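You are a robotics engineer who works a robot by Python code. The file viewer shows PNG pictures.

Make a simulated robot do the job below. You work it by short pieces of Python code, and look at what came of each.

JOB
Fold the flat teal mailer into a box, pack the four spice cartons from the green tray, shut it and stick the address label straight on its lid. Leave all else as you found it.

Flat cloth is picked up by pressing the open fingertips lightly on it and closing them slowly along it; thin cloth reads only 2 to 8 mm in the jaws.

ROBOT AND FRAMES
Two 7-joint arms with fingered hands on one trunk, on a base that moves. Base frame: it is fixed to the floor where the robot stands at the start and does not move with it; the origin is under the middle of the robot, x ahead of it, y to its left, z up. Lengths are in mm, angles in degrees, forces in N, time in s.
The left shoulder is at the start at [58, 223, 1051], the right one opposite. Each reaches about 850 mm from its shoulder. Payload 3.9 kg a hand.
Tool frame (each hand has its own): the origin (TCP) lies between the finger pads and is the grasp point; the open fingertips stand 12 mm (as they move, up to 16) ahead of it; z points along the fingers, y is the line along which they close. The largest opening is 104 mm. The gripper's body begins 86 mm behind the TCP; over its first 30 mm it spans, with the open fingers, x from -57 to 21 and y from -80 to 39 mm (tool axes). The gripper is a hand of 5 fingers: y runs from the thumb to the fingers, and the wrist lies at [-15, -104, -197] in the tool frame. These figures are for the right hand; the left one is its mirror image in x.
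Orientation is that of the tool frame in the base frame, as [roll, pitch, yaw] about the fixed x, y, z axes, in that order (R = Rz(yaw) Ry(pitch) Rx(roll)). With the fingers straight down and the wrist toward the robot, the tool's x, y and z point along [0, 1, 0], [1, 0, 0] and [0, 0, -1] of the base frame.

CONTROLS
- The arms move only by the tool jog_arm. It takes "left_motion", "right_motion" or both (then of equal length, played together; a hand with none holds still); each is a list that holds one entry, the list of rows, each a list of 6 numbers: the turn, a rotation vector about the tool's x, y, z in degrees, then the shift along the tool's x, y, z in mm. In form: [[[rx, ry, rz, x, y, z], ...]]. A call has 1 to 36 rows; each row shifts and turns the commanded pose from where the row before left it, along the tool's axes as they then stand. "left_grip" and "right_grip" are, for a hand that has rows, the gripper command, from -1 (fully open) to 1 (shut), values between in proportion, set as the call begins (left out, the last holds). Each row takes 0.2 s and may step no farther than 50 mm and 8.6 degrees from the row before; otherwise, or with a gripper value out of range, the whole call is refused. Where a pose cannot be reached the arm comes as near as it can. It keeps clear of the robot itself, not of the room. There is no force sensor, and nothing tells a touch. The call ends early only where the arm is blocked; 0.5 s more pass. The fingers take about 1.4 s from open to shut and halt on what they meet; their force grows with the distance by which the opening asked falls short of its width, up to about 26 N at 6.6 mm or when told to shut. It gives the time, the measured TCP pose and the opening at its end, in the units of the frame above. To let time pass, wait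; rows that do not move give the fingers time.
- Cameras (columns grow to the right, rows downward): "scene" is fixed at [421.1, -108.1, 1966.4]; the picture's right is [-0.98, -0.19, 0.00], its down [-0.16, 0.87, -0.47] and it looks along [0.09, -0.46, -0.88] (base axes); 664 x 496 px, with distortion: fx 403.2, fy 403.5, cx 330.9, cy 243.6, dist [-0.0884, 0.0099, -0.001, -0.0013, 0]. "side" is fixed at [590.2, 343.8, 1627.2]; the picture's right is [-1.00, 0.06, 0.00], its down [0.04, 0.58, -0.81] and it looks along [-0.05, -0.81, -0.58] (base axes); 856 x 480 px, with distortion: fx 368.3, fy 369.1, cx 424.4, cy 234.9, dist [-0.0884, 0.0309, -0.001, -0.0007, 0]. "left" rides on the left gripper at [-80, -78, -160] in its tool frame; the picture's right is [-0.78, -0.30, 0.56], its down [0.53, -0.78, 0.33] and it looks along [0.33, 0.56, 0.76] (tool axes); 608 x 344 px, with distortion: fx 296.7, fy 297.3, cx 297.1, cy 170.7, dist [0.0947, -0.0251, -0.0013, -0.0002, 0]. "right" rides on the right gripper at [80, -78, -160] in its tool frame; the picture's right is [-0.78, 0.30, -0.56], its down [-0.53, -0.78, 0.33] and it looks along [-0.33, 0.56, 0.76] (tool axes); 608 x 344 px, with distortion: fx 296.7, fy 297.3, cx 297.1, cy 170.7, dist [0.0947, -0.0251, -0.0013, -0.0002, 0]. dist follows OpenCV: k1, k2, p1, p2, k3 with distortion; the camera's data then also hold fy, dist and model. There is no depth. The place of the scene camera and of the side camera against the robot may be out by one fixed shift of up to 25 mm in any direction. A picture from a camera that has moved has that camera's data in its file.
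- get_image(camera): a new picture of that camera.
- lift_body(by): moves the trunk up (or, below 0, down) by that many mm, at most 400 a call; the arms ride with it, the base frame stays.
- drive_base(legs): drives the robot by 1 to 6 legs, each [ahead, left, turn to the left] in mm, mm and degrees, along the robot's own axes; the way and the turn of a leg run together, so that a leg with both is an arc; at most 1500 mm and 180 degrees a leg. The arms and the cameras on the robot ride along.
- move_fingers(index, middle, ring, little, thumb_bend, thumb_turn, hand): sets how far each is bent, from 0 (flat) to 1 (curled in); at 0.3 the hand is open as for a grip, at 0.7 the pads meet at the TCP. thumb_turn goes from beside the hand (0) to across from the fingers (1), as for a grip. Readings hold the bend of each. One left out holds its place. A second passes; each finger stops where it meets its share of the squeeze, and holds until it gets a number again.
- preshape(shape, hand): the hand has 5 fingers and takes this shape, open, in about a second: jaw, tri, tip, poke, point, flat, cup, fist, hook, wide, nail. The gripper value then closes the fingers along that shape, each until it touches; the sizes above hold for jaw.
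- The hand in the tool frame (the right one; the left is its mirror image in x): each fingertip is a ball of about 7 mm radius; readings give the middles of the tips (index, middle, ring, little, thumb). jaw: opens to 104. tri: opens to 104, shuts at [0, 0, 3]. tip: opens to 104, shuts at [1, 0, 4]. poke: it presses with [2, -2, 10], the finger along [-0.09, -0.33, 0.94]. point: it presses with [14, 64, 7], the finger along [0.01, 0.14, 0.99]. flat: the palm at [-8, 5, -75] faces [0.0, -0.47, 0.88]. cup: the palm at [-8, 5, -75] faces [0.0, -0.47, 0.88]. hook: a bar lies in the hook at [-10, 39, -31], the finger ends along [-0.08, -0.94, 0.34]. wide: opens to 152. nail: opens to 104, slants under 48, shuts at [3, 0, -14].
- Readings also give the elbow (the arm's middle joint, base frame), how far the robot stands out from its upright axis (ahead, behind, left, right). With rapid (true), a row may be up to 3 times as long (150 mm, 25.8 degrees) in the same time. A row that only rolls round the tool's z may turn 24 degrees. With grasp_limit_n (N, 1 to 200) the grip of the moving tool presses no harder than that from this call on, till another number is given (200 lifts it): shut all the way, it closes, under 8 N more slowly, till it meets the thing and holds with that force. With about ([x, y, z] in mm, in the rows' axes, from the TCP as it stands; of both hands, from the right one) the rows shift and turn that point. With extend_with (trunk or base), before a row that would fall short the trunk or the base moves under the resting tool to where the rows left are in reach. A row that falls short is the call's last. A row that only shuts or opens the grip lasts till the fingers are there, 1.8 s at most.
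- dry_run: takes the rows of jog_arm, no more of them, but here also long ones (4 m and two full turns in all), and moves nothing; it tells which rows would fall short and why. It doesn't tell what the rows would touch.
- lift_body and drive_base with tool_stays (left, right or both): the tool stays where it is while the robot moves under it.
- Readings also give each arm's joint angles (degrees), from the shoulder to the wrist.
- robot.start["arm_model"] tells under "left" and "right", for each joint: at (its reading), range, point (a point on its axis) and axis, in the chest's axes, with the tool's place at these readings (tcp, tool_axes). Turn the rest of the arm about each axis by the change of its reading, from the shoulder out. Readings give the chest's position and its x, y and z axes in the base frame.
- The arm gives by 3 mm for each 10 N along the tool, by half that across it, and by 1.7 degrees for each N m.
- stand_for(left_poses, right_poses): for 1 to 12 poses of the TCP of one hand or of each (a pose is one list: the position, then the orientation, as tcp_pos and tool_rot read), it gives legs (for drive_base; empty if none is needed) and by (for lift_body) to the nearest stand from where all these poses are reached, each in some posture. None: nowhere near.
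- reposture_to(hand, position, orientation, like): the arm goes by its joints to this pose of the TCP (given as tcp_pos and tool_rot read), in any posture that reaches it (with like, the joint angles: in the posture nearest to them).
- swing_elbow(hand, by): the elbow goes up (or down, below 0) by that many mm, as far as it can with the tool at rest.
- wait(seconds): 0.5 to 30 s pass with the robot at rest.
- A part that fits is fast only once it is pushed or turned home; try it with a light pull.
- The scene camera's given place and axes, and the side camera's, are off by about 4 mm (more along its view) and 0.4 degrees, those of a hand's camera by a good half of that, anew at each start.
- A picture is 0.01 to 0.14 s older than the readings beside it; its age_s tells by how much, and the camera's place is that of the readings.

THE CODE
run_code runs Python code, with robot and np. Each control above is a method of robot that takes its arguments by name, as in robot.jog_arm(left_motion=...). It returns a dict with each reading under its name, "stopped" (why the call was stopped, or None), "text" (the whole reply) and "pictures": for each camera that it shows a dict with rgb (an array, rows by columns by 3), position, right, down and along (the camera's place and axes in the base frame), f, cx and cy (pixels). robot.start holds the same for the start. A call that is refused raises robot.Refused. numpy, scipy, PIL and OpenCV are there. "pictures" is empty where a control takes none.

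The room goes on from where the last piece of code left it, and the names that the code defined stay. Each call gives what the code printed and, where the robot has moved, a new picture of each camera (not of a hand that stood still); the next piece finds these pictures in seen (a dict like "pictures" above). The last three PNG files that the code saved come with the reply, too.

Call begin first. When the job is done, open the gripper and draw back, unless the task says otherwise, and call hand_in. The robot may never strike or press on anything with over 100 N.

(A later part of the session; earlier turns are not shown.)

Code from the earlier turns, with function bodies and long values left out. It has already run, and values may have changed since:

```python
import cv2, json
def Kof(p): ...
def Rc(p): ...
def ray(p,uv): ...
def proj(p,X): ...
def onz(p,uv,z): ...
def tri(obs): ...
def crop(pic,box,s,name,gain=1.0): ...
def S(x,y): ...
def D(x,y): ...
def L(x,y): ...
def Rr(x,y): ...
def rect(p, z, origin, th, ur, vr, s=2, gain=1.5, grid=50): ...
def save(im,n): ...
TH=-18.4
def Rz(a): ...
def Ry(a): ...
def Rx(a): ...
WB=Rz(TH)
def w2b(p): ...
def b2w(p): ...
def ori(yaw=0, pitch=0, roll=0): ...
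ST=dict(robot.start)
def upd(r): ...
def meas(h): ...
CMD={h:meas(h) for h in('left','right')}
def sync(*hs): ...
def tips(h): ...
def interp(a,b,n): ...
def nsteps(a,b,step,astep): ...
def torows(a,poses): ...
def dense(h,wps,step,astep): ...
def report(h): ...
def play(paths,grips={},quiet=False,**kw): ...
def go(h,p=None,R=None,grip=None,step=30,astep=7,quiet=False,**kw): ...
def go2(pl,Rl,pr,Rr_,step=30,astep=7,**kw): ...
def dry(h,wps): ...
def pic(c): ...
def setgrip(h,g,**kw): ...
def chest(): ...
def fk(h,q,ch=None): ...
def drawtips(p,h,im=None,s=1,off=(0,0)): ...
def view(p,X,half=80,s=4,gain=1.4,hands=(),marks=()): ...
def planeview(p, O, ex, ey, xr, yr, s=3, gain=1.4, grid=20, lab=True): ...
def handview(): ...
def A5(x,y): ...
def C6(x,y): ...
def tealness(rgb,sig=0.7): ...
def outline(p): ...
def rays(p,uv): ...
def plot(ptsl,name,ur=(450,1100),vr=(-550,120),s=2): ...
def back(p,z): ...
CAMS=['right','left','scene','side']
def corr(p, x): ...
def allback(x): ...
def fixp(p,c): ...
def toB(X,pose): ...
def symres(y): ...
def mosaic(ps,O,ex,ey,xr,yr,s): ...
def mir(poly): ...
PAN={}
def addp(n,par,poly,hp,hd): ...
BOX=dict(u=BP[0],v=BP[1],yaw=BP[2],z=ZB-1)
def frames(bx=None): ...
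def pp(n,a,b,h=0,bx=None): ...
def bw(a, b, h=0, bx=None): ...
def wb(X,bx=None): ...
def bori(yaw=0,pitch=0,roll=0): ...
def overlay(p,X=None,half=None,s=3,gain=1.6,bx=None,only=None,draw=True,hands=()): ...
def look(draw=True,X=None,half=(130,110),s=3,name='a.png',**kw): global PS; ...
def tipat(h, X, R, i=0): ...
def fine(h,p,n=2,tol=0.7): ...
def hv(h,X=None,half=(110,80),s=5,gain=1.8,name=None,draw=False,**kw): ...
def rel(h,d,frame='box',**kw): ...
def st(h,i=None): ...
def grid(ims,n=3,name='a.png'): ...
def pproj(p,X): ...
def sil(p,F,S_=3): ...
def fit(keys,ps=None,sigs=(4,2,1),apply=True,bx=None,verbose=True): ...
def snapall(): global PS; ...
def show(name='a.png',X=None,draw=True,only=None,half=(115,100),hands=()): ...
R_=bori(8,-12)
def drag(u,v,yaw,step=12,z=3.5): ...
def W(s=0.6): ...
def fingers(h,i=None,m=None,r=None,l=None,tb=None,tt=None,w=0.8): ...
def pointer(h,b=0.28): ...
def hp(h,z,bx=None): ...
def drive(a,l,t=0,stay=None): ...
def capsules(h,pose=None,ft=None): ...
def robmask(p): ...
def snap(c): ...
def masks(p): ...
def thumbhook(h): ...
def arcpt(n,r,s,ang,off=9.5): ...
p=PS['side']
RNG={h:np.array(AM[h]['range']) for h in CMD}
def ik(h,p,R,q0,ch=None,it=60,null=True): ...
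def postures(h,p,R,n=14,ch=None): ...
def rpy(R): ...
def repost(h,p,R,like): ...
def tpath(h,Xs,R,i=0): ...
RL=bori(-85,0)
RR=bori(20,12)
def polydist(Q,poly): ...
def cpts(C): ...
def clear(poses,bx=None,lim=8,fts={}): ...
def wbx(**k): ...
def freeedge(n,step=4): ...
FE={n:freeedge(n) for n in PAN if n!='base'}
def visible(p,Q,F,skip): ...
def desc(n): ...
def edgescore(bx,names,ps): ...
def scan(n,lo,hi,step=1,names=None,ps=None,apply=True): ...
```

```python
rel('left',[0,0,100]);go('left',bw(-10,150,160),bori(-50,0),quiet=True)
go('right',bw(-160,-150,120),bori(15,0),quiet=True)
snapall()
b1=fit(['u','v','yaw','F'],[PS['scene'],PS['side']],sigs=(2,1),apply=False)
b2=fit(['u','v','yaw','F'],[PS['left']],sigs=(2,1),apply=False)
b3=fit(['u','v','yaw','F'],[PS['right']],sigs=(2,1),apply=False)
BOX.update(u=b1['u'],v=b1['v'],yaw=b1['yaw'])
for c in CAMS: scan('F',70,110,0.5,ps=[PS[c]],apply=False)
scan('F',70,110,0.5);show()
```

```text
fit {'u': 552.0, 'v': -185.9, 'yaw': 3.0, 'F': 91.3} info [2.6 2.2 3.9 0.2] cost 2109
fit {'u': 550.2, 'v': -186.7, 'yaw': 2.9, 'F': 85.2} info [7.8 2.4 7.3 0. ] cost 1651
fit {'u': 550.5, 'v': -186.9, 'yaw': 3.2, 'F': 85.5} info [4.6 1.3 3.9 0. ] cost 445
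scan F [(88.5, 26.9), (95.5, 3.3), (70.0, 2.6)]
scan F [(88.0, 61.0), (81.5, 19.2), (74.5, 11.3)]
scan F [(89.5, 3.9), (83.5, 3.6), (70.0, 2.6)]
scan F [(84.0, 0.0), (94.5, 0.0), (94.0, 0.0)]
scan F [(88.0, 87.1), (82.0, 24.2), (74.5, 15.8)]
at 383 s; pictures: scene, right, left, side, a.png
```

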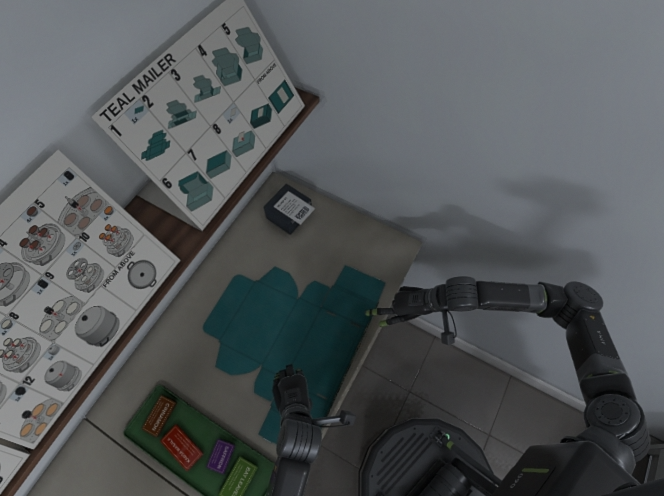

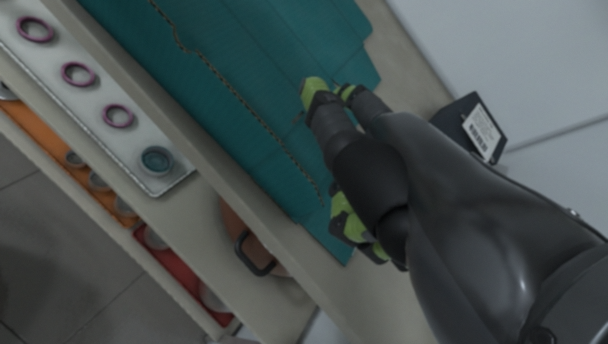

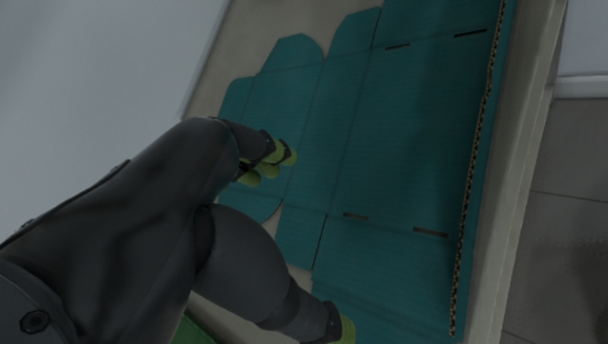

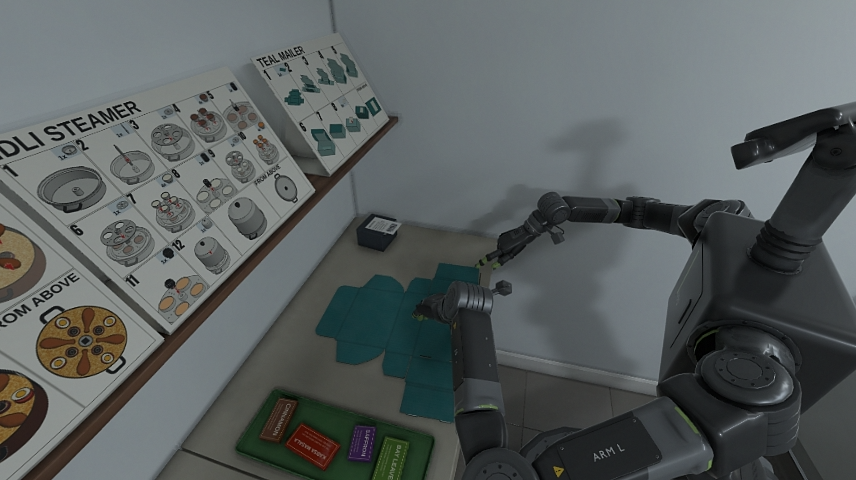

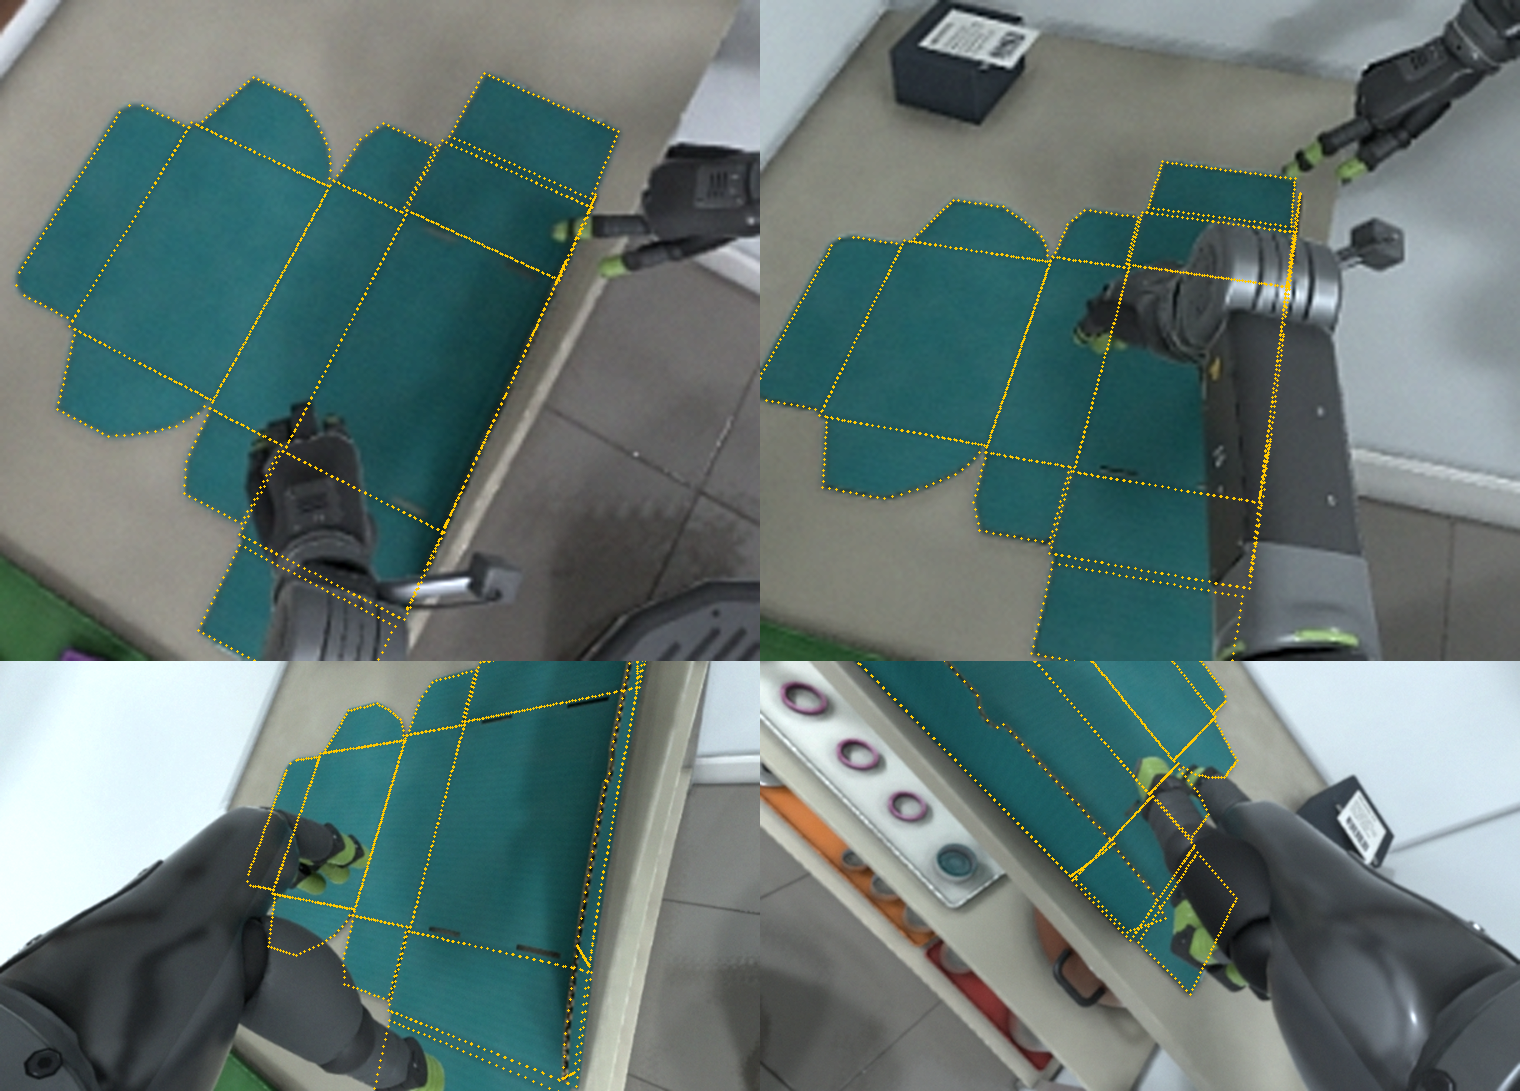

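```python
BOX['F']=89
upd(robot.preshape(shape='jaw',hand='right'));setgrip('right',-1)
HB={'left':(-58,85,-12),'right':(-58,-85,8)}
def hp(h,z,bx=None):
    bx=bx or BOX;a,b,y=HB[h];R_=ori(bx['yaw']+y,-12)
    return bw(a,b,z,bx)-R_@np.array([-6 if h=='left' else 6,58.5,3]),R_
b2=wbx(u=480,yaw=-0.9)
print(clear({h:hp(h,48) for h in HB},lim=12))
for h in HB: dry(h,[hp(h,110),hp(h,48),hp(h,48,b2)]);postures(h,*hp(h,48,b2),1)
```

```text
l.f0-F:8 r.f0-F:8 HANDS cam-cam:11
every row is in reach
left fingertips at the last pose, as now bent (base frame): [[369.0, -227.0, 833.0], [379.0, -213.0, 832.0], [388.0, -200.0, 836.0], [398.0, -187.0, 855.0], [275.0, -163.0, 859.0]]
left [ 72.  27. -97. 120.  42. -90. 101.] margin 24.0 elbow [ 414.  231. 1097.]
every row is in reach
right fingertips at the last pose, as now bent (base frame): [[313.0, -389.0, 833.0], [310.0, -406.0, 832.0], [309.0, -422.0, 835.0], [307.0, -438.0, 855.0], [199.0, -372.0, 858.0]]
right [ 56.  48. -74. 115.  49. -71.  42.] margin 29.0 elbow [  83. -510. 1073.]
at 387 s; pictures: scene, right, side
```

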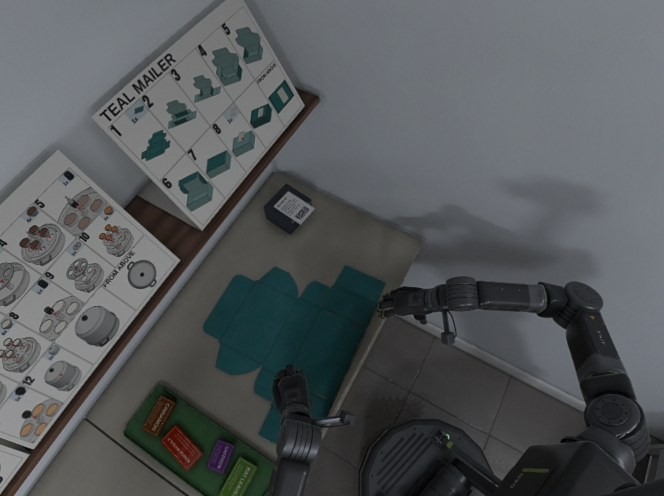

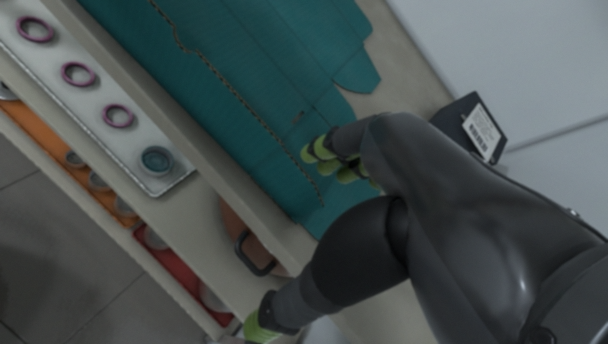

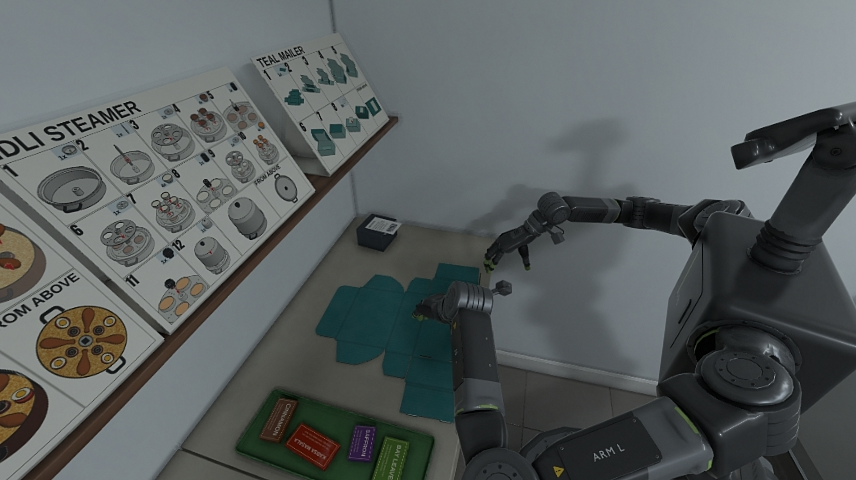

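```python
HB={'left':(-56,88,-22),'right':(-56,-88,14)}
print(clear({h:hp(h,48) for h in HB},lim=12))
go2(*hp('left',125),*hp('right',125),quiet=True);go2(*hp('left',48),*hp('right',48),step=20,quiet=True)
drag(478,-186,-0.9,step=8,z=48)
BOX['u']=489
go2(CMD['left'][0]+[10,0,0],None,CMD['right'][0]+[10,0,0],None,quiet=True)
go2(CMD['left'][0]+[0,40,90],None,CMD['right'][0]+[0,-40,90],None,quiet=True)
snapall();FX=lambda:[PS['scene'],PS['side']]
fit(['u','v','yaw'],FX(),sigs=(4,2,1));scan('F',75,100,0.5);show()
```

```text
l.f0-F:10 r.f0-F:10 HANDS cam-cam:50
left tcp [373.2 -68.8 848.1] err [-0.4  0.8 -0.4] aerr [0.  0.1 0.4] w 95.2 elb [ 380.  267. 1046.] q [ 58  32 -83 122  36 -92  81]
right tcp [ 366.3 -292.7  846.5] err [-0.5 -1.  -2. ] aerr [-0.1 -0.1  0. ] w 101.7 elb [  66. -494. 1028.] q [ 44  45 -57 113  48 -76  26]
fit {'u': 495.5, 'v': -184.4, 'yaw': -0.6} info [2.8 2.1 4.2] cost 2434
scan F [(82.0, 102.6), (75.0, 31.3), (90.0, 25.2)]
at 396 s; pictures: scene, right, left, side, a.png
```

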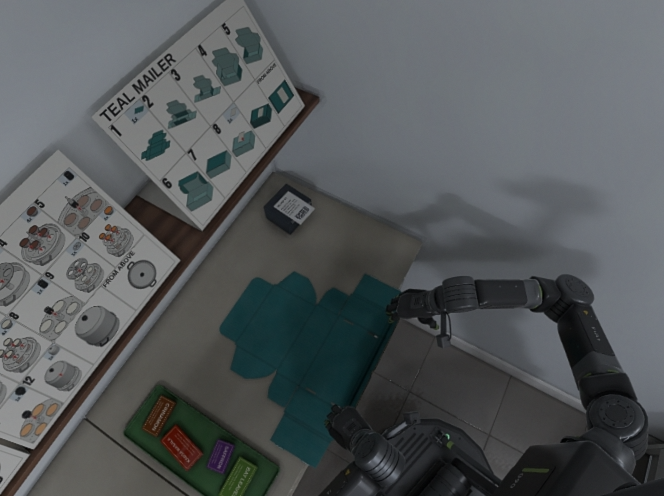

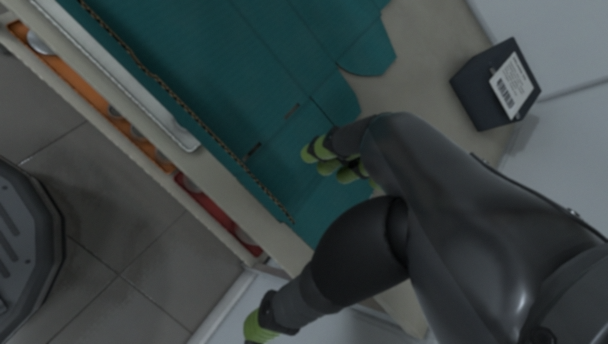

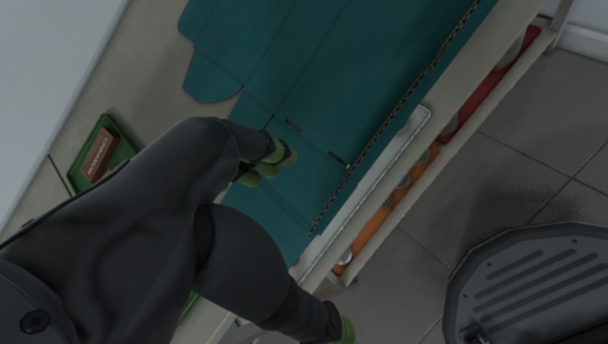

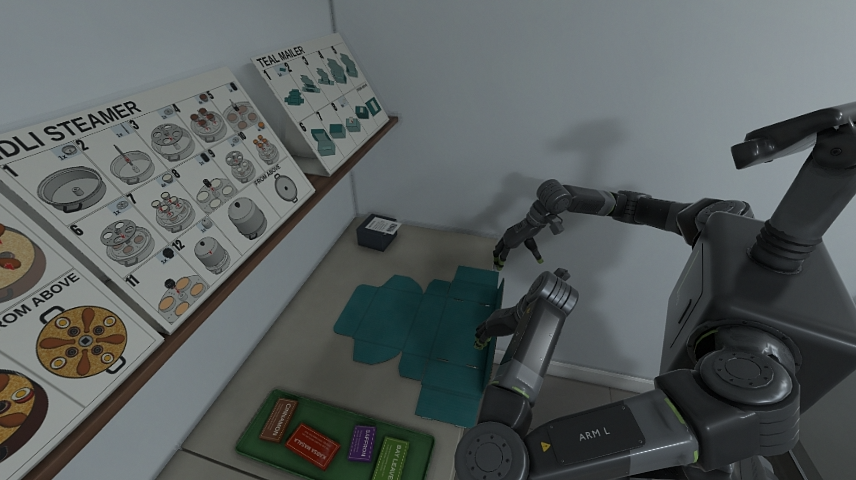

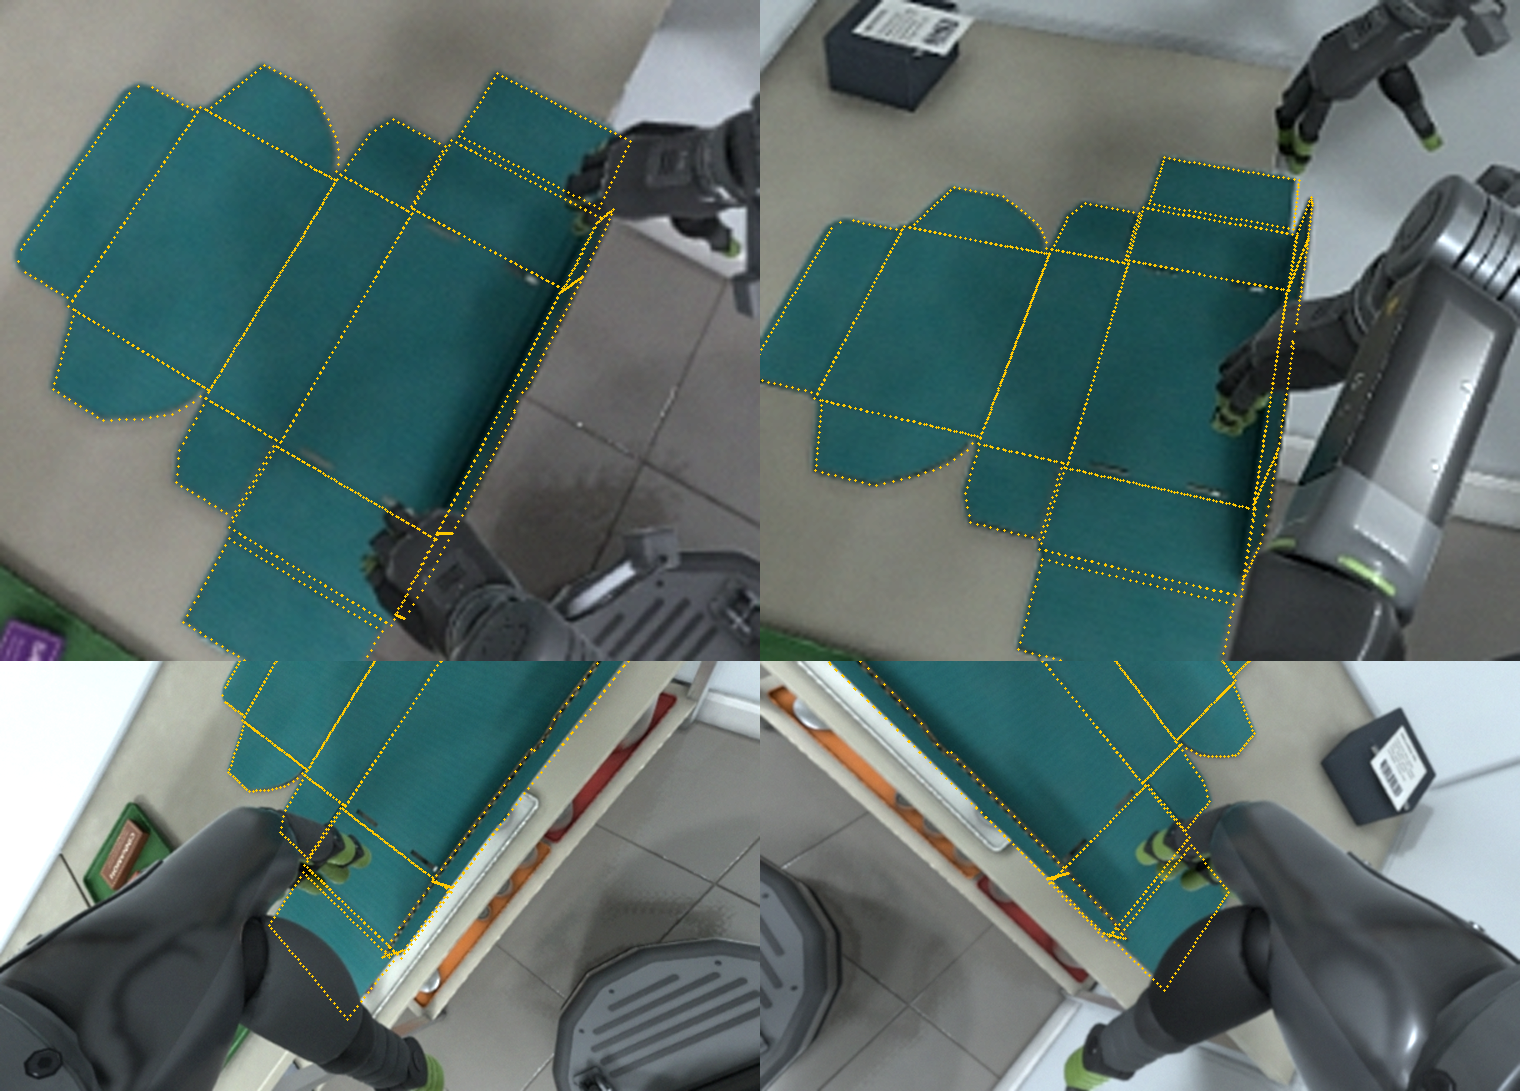

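```python
def basepose():
    x,y,t=ST['robot x, y, heading'];return (*b2w([x,y,0])[:2],t-TH)
def chestat(u,v,hd,dz=0):
    u0,v0,h0=basepose();cp,cR=chest()
    loc=Rz(-h0)@(b2w(cp)-[u0,v0,0]);Rl=Rz(-h0)@WB.T@cR
    if dz: loc=loc+[-0.3*dz,0,dz];Rl=Ry(-0.059*dz)@Rl
    return w2b(Rz(hd)@loc+[u,v,0]),WB@Rz(hd)@Rl
def trace(h,poses,ch=None,q0=None,verbose=True):
    q=np.array(ST[h+'_joint angles'] if q0 is None else q0,float);worst=0;o=[]
    for p,R in poses:
        q,e,a,el=ik(h,np.array(p,float),R,q,ch,it=30);m=np.minimum(q-RNG[h][:,0],RNG[h][:,1]-q).min()
        if verbose: print(h,q.round(0),'e',round(e),round(a),'m',round(m),'elb',el.round(0))
        o.append((e,m,el))
    return o
upd(robot.preshape(shape='hook',hand='right'));W(1);print(ST['right_fingertips'])
setgrip('left',-0.15);print(ST['left_fingertips'])
HK=np.array([-10,33,-14.])
def hookpose(th,r=None,b=55,pitch=None,yaw=10):
    r=np.interp(th,[0,20,60,150],[281,281,268,266]) if r is None else r
    R_=bori(yaw,np.interp(th,[0,20,90,140],[5,10,25,5]) if pitch is None else pitch)
    return arcpt('B',r,b,th,8.5)-R_@HK,R_
RL=bori(-35,0);PLh=(bw(35,236,6),RL)
for bp in((100,-40,8),(90,-60,12),(-60,-60,0),(-100,-80,-5)):
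    print(bp);ch=chestat(*bp)
    trace('right',[hookpose(t) for t in((5,40,75) if bp[0]>0 else (60,90,140))],ch);trace('left',[PLh],ch)
```

```text
[[7.6, 32.3, -17.2], [-9.5, 36.7, -10.3], [-28.6, 30.5, -15.9], [-47.1, 20.5, -30.2], [49.6, 48.3, -41.6]]
[[-6.2, 37.3, 3.8], [10.6, 37.6, 3.7], [26.8, 37.8, 0.3], [42.1, 38.5, -11.6], [-0.4, -37.0, 2.9]]
(100, -40, 8)
right [ 58.  14. -54.  39.  32. -39.  27.] e 0 0 m 37 elb [ 427. -279. 1035.]
right [ 56.  32. -53.  87.  25. -63.  45.] e 0 0 m 52 elb [ 406. -382. 1046.]
right [ 58.  46. -59. 125.  20. -82.  65.] e 0 0 m 19 elb [ 380. -449. 1078.]
left [ 51.  32. -77. 101.  38. -53.  28.] e 0 0 m 43 elb [ 283.  371. 1017.]
(90, -60, 12)
right [ 57.  16. -53.  40.  30. -40.  30.] e 0 0 m 38 elb [ 431. -290. 1033.]
right [ 55.  34. -52.  87.  23. -64.  47.] e 0 0 m 51 elb [ 414. -390. 1046.]
right [ 58.  47. -59. 125.  19. -84.  67.] e 0 0 m 19 elb [ 395. -454. 1080.]
left [ 53.  29. -77.  95.  43. -51.  21.] e 0 0 m 49 elb [ 258.  351. 1019.]
(-60, -60, 0)
right [ 73.  10. -58.  51.  31. -49.  32.] e 0 0 m 33 elb [ 267. -318. 1107.]
right [ 64.  27. -60.  98.  19. -68.  54.] e 0 0 m 46 elb [ 226. -413. 1073.]
right [ 71.  37. -84. 130.  32. -89.  80.] e 0 0 m 14 elb [ 213. -460. 1109.]
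left [ 59.  27. -72.  68.  60. -44.   4.] e 0 0 m 50 elb [ 213.  295. 1044.]
(-100, -80, -5)
right [ 82.  -8. -77.  19.  53. -33.  25.] e 31 1 m 15 elb [ 219. -262. 1153.]
right [ 76.  17. -74.  81.  24. -58.  58.] e 0 0 m 40 elb [ 197. -405. 1122.]
right [ 75.  27. -85. 117.  35. -83.  76.] e 0 0 m 27 elb [ 172. -456. 1117.]
left [ 59.  30. -69.  61.  67. -43.  -4.] e 0 0 m 53 elb [ 199.  270. 1052.]
at 402 s; pictures: scene, right, left, side
```

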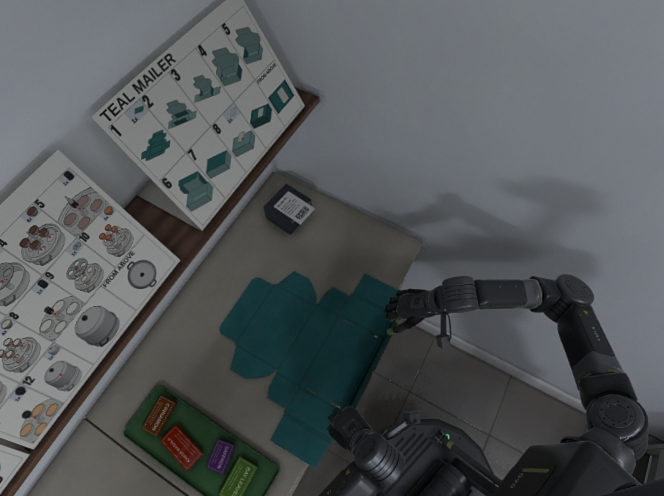

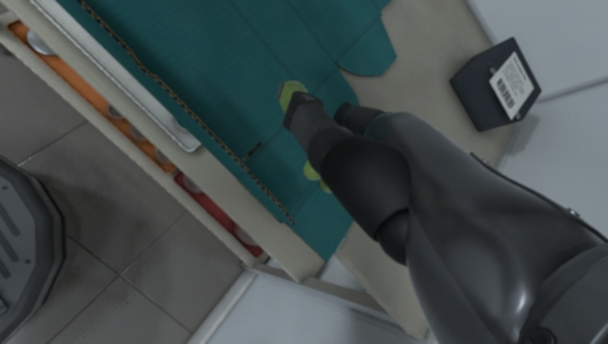

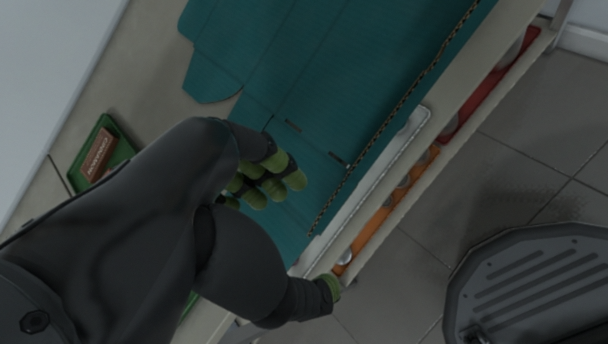

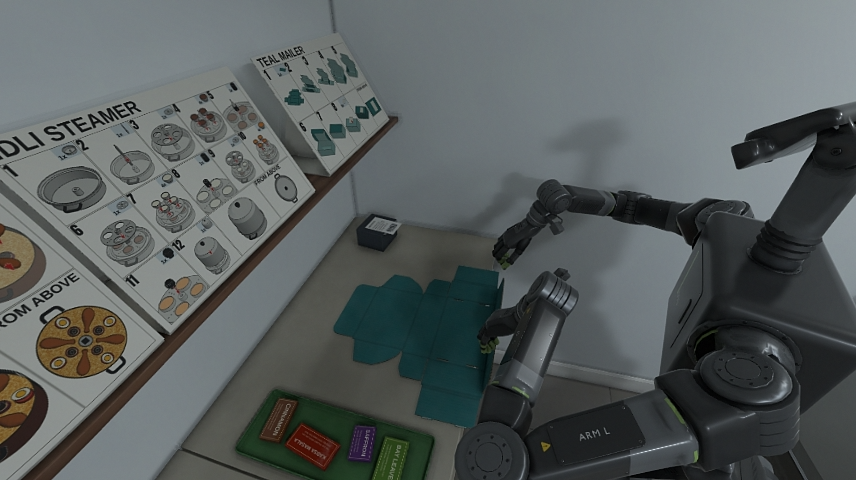

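```python
def driveto(u,v,hd,stay=None):
    u0,v0,h0=basepose();legs=[]
    d=Rz(-hd)@np.array([u-u0,v-v0,0])
    if abs(hd-h0)>1: legs.append([0,0,float(hd-h0)])
    else: d=Rz(-h0)@np.array([u-u0,v-v0,0])
    legs.append([float(d[0]),float(d[1]),0])
    kw={} if stay is None else dict(tool_stays=stay)
    r=upd(robot.drive_base(legs=legs,**kw));print('drive',r['stopped'],np.round(basepose(),1));sync()
fingers('right',l=1,w=0.3);fingers('right',l=1,w=0.3)
go2(bw(0,230,130),bori(-25,10),bw(60,-120,150),bori(10,10),quiet=True)
driveto(95,-45,8,'both')
for h in CMD: report(h)
print(ST['right_fingertips'])
p,R_=hookpose(0,315);go('right',p+[0,0,110],R_)
RS=bori(-30,16)
go('left',tipat('left',bw(-64,245,40),RS,4),RS);go('left',tipat('left',bw(-64,245,10),RS,4),RS,step=10);st('left')
snapall();fit(['u','v','yaw'],FX(),sigs=(2,1));show(X=bw(130,0,0))
```

```text
Traceback (most recent call last):
  File "code53", line 10, in <module>
    fingers('right',l=1,w=0.3);fingers('right',l=1,w=0.3)
    ~~~~~~~^^^^^^^^^^^^^^^^^^^
  File "code33", line 6, in fingers
    if w: W(w)
          ~^^^
  File "code33", line 2, in W
    def W(s=0.6): upd(robot.wait(seconds=s))
                      ~~~~~~~~~~^^^^^^^^^^^
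Refused: 0.3 is not a number from 0.5 to 30
at 404 s; pictures: scene, right, side
```

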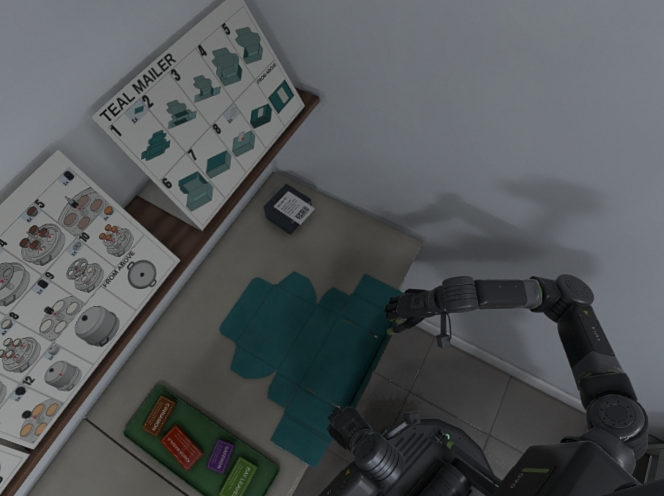

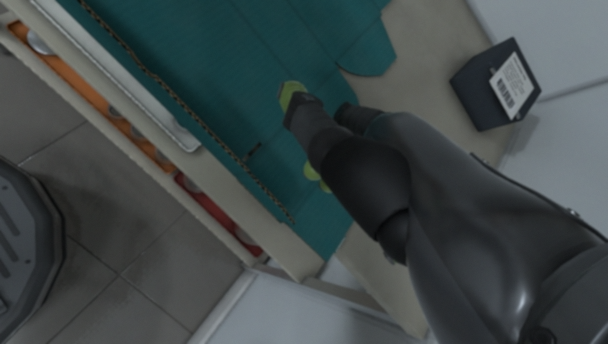

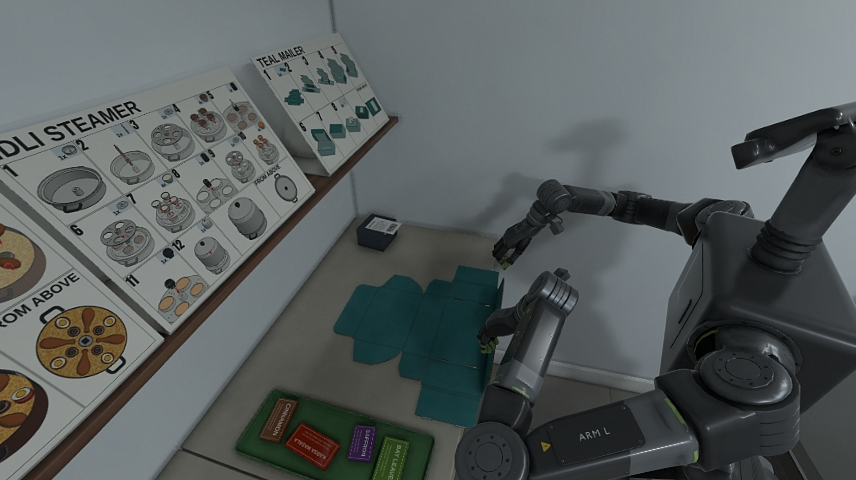

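```python
fingers('right',l=1,w=0.5)
go2(bw(0,230,130),bori(-25,10),bw(60,-120,150),bori(10,10),quiet=True)
driveto(95,-45,8,'both')
for h in CMD: report(h)
print(ST['right_fingertips'])
p,R_=hookpose(0,315);go('right',p+[0,0,110],R_)
RS=bori(-30,16)
go('left',tipat('left',bw(-64,245,40),RS,4),RS);go('left',tipat('left',bw(-64,245,10),RS,4),RS,step=10);st('left')
snapall();fit(['u','v','yaw'],FX(),sigs=(2,1));show(X=bw(130,0,0))
```

```text
drive None [ 96.3 -39.5   8.4]
left tcp [495.2  44.7 915.1] err [0. 0. 0.] aerr [0. 0. 0.] w 58.7 elb [ 279.  405. 1074.] q [ 62  39 -80 126  28 -66  56]
right tcp [ 553.1 -306.9  935.8] err [0. 0. 0.] aerr [0. 0. 0.] w 35.2 elb [ 225. -572. 1145.] q [ 20  80 -34 130  35 -54  59]
[[7.6, 32.3, -17.2], [-9.5, 36.7, -10.3], [-28.6, 30.5, -15.9], [-38.6, -9.2, -66.6], [49.6, 48.3, -41.6]]
right tcp [ 855.5 -126.7  867.2] err [ 1.3  2.1 -1.9] aerr [-0.2  0.2  0.2] w 35.2 elb [ 451. -254. 1090.] q [ 68   9 -47  29  36 -46  15]
left tcp [463.   44.8 838.3] err [-1.2  0.9 -0.1] aerr [-0.2 -0.1  0.3] w 58.7 elb [ 225.  419. 1027.] q [ 47  44 -84 124   7 -51  58]
left tcp [464.4  46.9 809.6] err [0.2 3.  1.2] aerr [-0.3 -0.1  0.2] w 58.7 elb [ 220.  413. 1017.] q [ 44  43 -85 120   3 -47  60]
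left err [0.2 3.  1.2] tip [[ -4.6 207.9  31.3]
 [  4.  221.7  31.1]
 [ 11.4 236.2  34.4]
 [ 16.8 250.8  45.9]
 [-63.8 247.8  11.1]] bend [0.47, 0.47, 0.47, 0.47, 0.48, 0.99]
fit {'u': 497.8, 'v': -185.4, 'yaw': -0.4} info [2.7 2.4 3.8] cost 2737
at 420 s; pictures: scene, right, left, side, a.png
```

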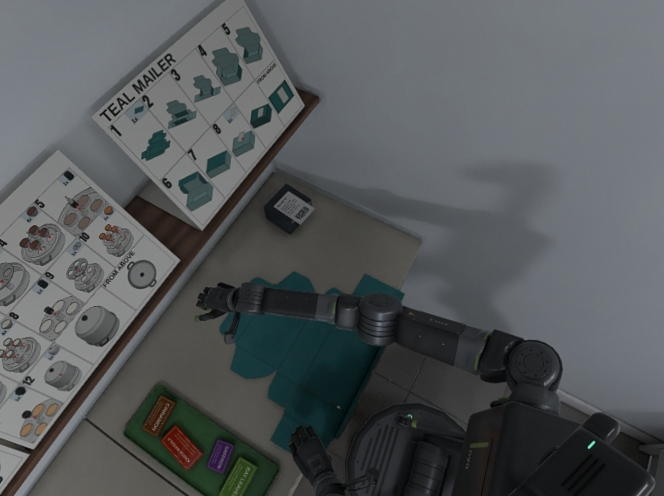

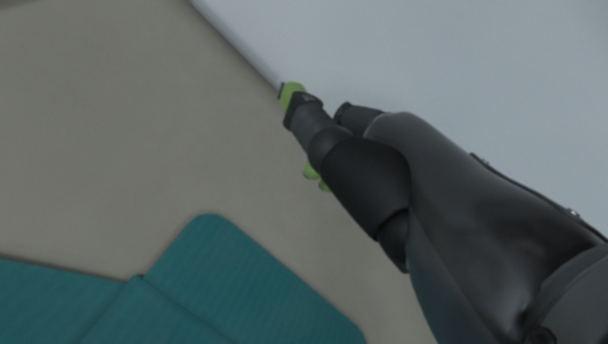

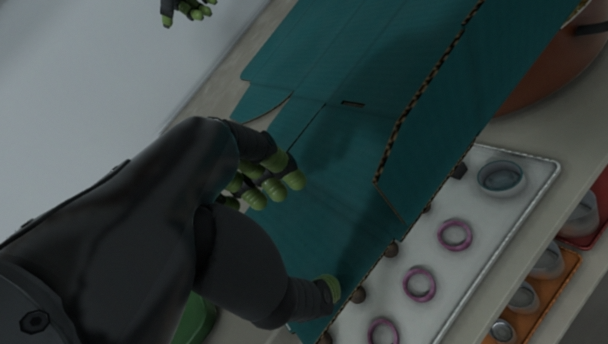

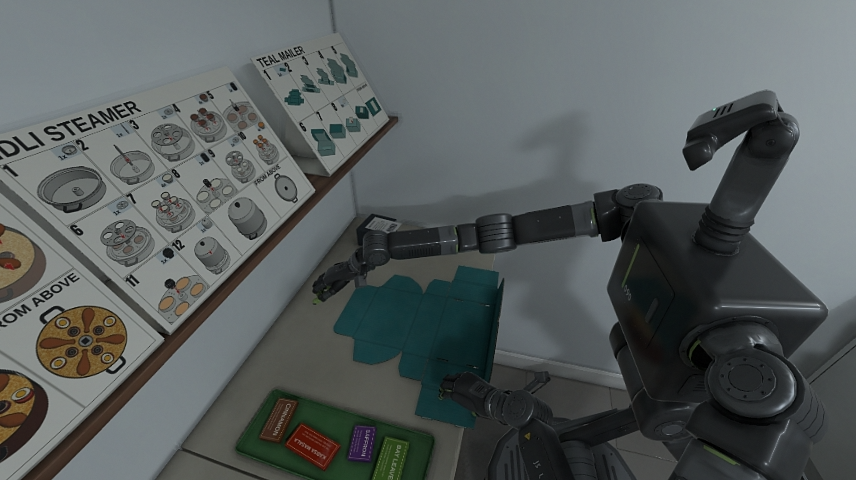

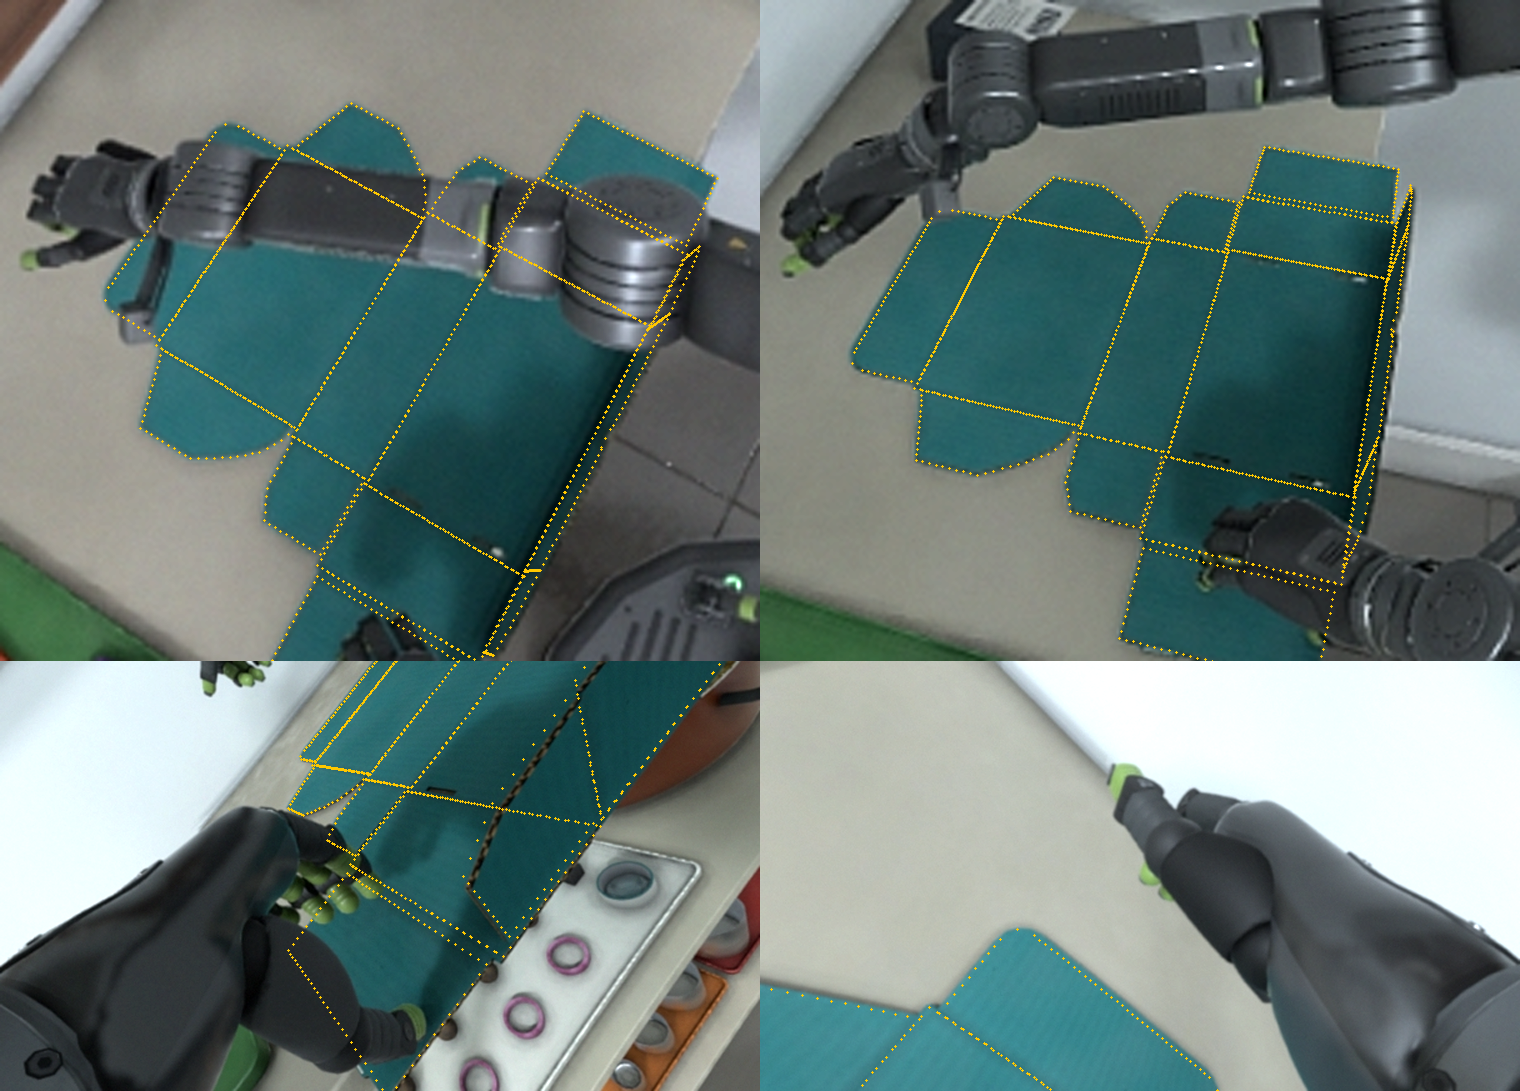

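```python
for c in CAMS: scan('F',65,95,0.5,ps=[PS[c]],apply=False)
fit(['u','v','yaw','F'],[PS['left'],PS['right']],sigs=(2,1),apply=False)
def tilted(t,edge=453.5):
    b=dict(BOX);d=b['u']-edge;b['tp']=-t;b['u']=edge+d*np.cos(np.radians(t));b['z']=BOX['z']+d*np.sin(np.radians(t));return b
def fittilt(ps=None):
    ps=ps or list(PS.values());best=[]
    for t in np.arange(0,16,0.5):
        F=frames(tilted(t));best.append((sum((((sil(p,F,1)-masks(p)[0])*masks(p)[1])**2).sum() for p in ps),t))
    t=min(best)[1];print('tilt',t,'far edge',wb(pp('tuck',370,50,0,tilted(t))));return t
for z in(-4,-3,-2):
    rel('left',[0,0,z],step=2);st('left',4);snapall();t=fittilt()
```

```text
scan F [(65.0, 0.0), (65.5, 0.0), (66.0, 0.0)]
scan F [(78.5, 31.6), (81.5, 12.5), (91.5, 9.9)]
scan F [(95.0, 5.0), (88.0, 4.3), (81.5, 4.1)]
scan F [(77.0, 4.8), (88.5, 4.4), (91.0, 4.3)]
fit {'u': 498.5, 'v': -183.6, 'yaw': -0.3, 'F': 82.0} info [12.2  5.3 13.8  0. ] cost 2259
left err [-0.5  1.9  2.8] tip [-66.  247.9   8.7] bend [0.47, 0.47, 0.47, 0.47, 0.48, 0.99]
tilt 0.5 far edge [370.   50.    2.6]
left err [-0.6  1.3  2.1] tip [-65.4 247.2   3.3] bend [0.47, 0.47, 0.47, 0.47, 0.45, 1.0]
tilt 3.0 far edge [369.4  50.   20.7]
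left err [-0.3  0.4  3. ] tip [-66.  246.8   3.9] bend [0.47, 0.47, 0.47, 0.47, 0.48, 1.0]
tilt 6.0 far edge [367.7  50.   42.3]
at 423 s; pictures: scene, left, side
```

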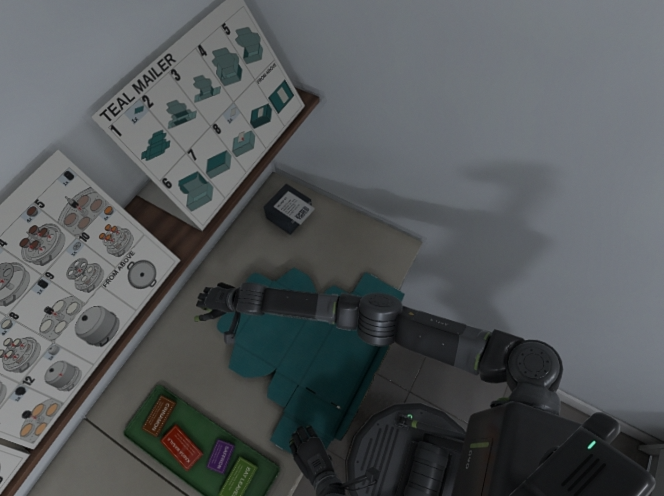

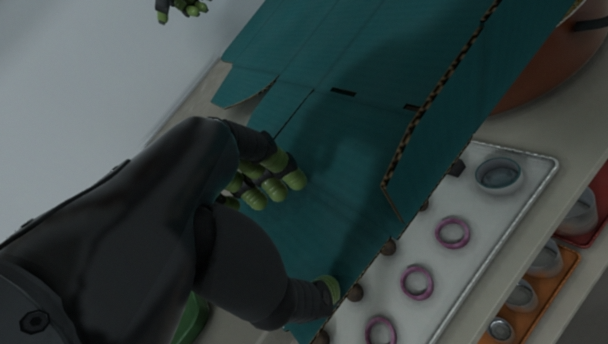

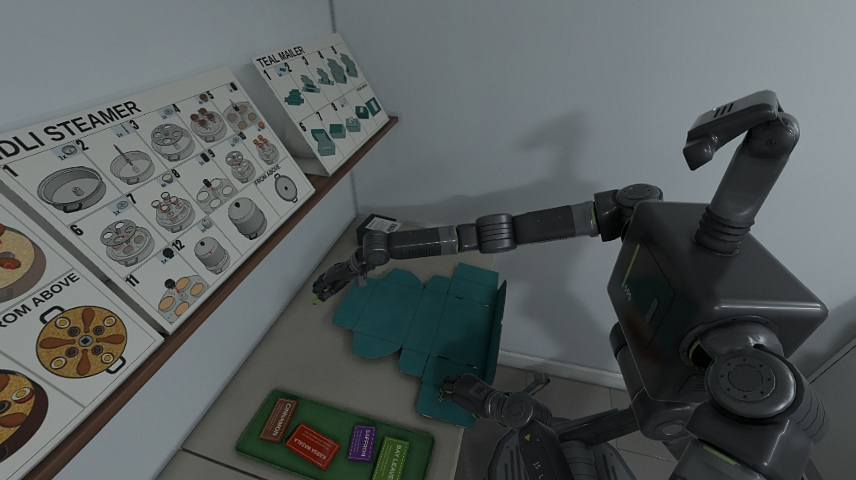

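```python
BOX['F']=78.5
bt=fit(['B','lid','tp'],bx=tilted(6),sigs=(3,1),apply=False);print(wb(pp('tuck',370,50,0,bt)))
Rh=bori(8,3)
def hk(a,z,b=55,R=None):
    R=Rh if R is None else R;return bw(a,b,z)-R@HK,R
print(clear({'right':hk(392,12)},bt,lim=12),'|',clear({'right':hk(358,12)},bt,lim=12))
go('right',*hk(394,60),quiet=True);go('right',*hk(394,12),step=10);st('right')
snapall();BT=dict(BOX);BOX.update(bt);show(X=bw(200,0,0));BOX.update(BT);BOX.update(tp=0,B=0,lid=0)
```

```text
fit {'B': -0.0, 'lid': -1.0, 'tp': -6.4} info [17.  12.8  9.1] cost 5677
[367.8  50.   41.1]
r.f3-tuck:-1 r.th-tuck:7 r.f2-table:11 r.f1-table:5 | r.f3-tuck:-5 r.f2-tuck:-3 r.f0-tuck:-6 r.f1-tuck:-5 r.th-tuck:-1 r.f2-table:11 r.f1-table:5
right tcp [ 855.  -126.1  839. ] err [-3.9  1.4 57.3] aerr [ 0.1 -0.8  0.9] w 35.2 elb [ 452. -200. 1121.] q [ 75   0 -44   2  41 -34   4]
right err [-3.9  1.4 57.3] tip [[386.3  74.1  72.9]
 [393.8  58.   66.3]
 [390.2  38.1  71.5]
 [349.3  21.6 119.4]
 [394.  117.9  98.3]] bend [0.59, 0.52, 0.58, 1.0, 0.77, 0.14]
at 425 s; pictures: scene, right, side, a.png
```

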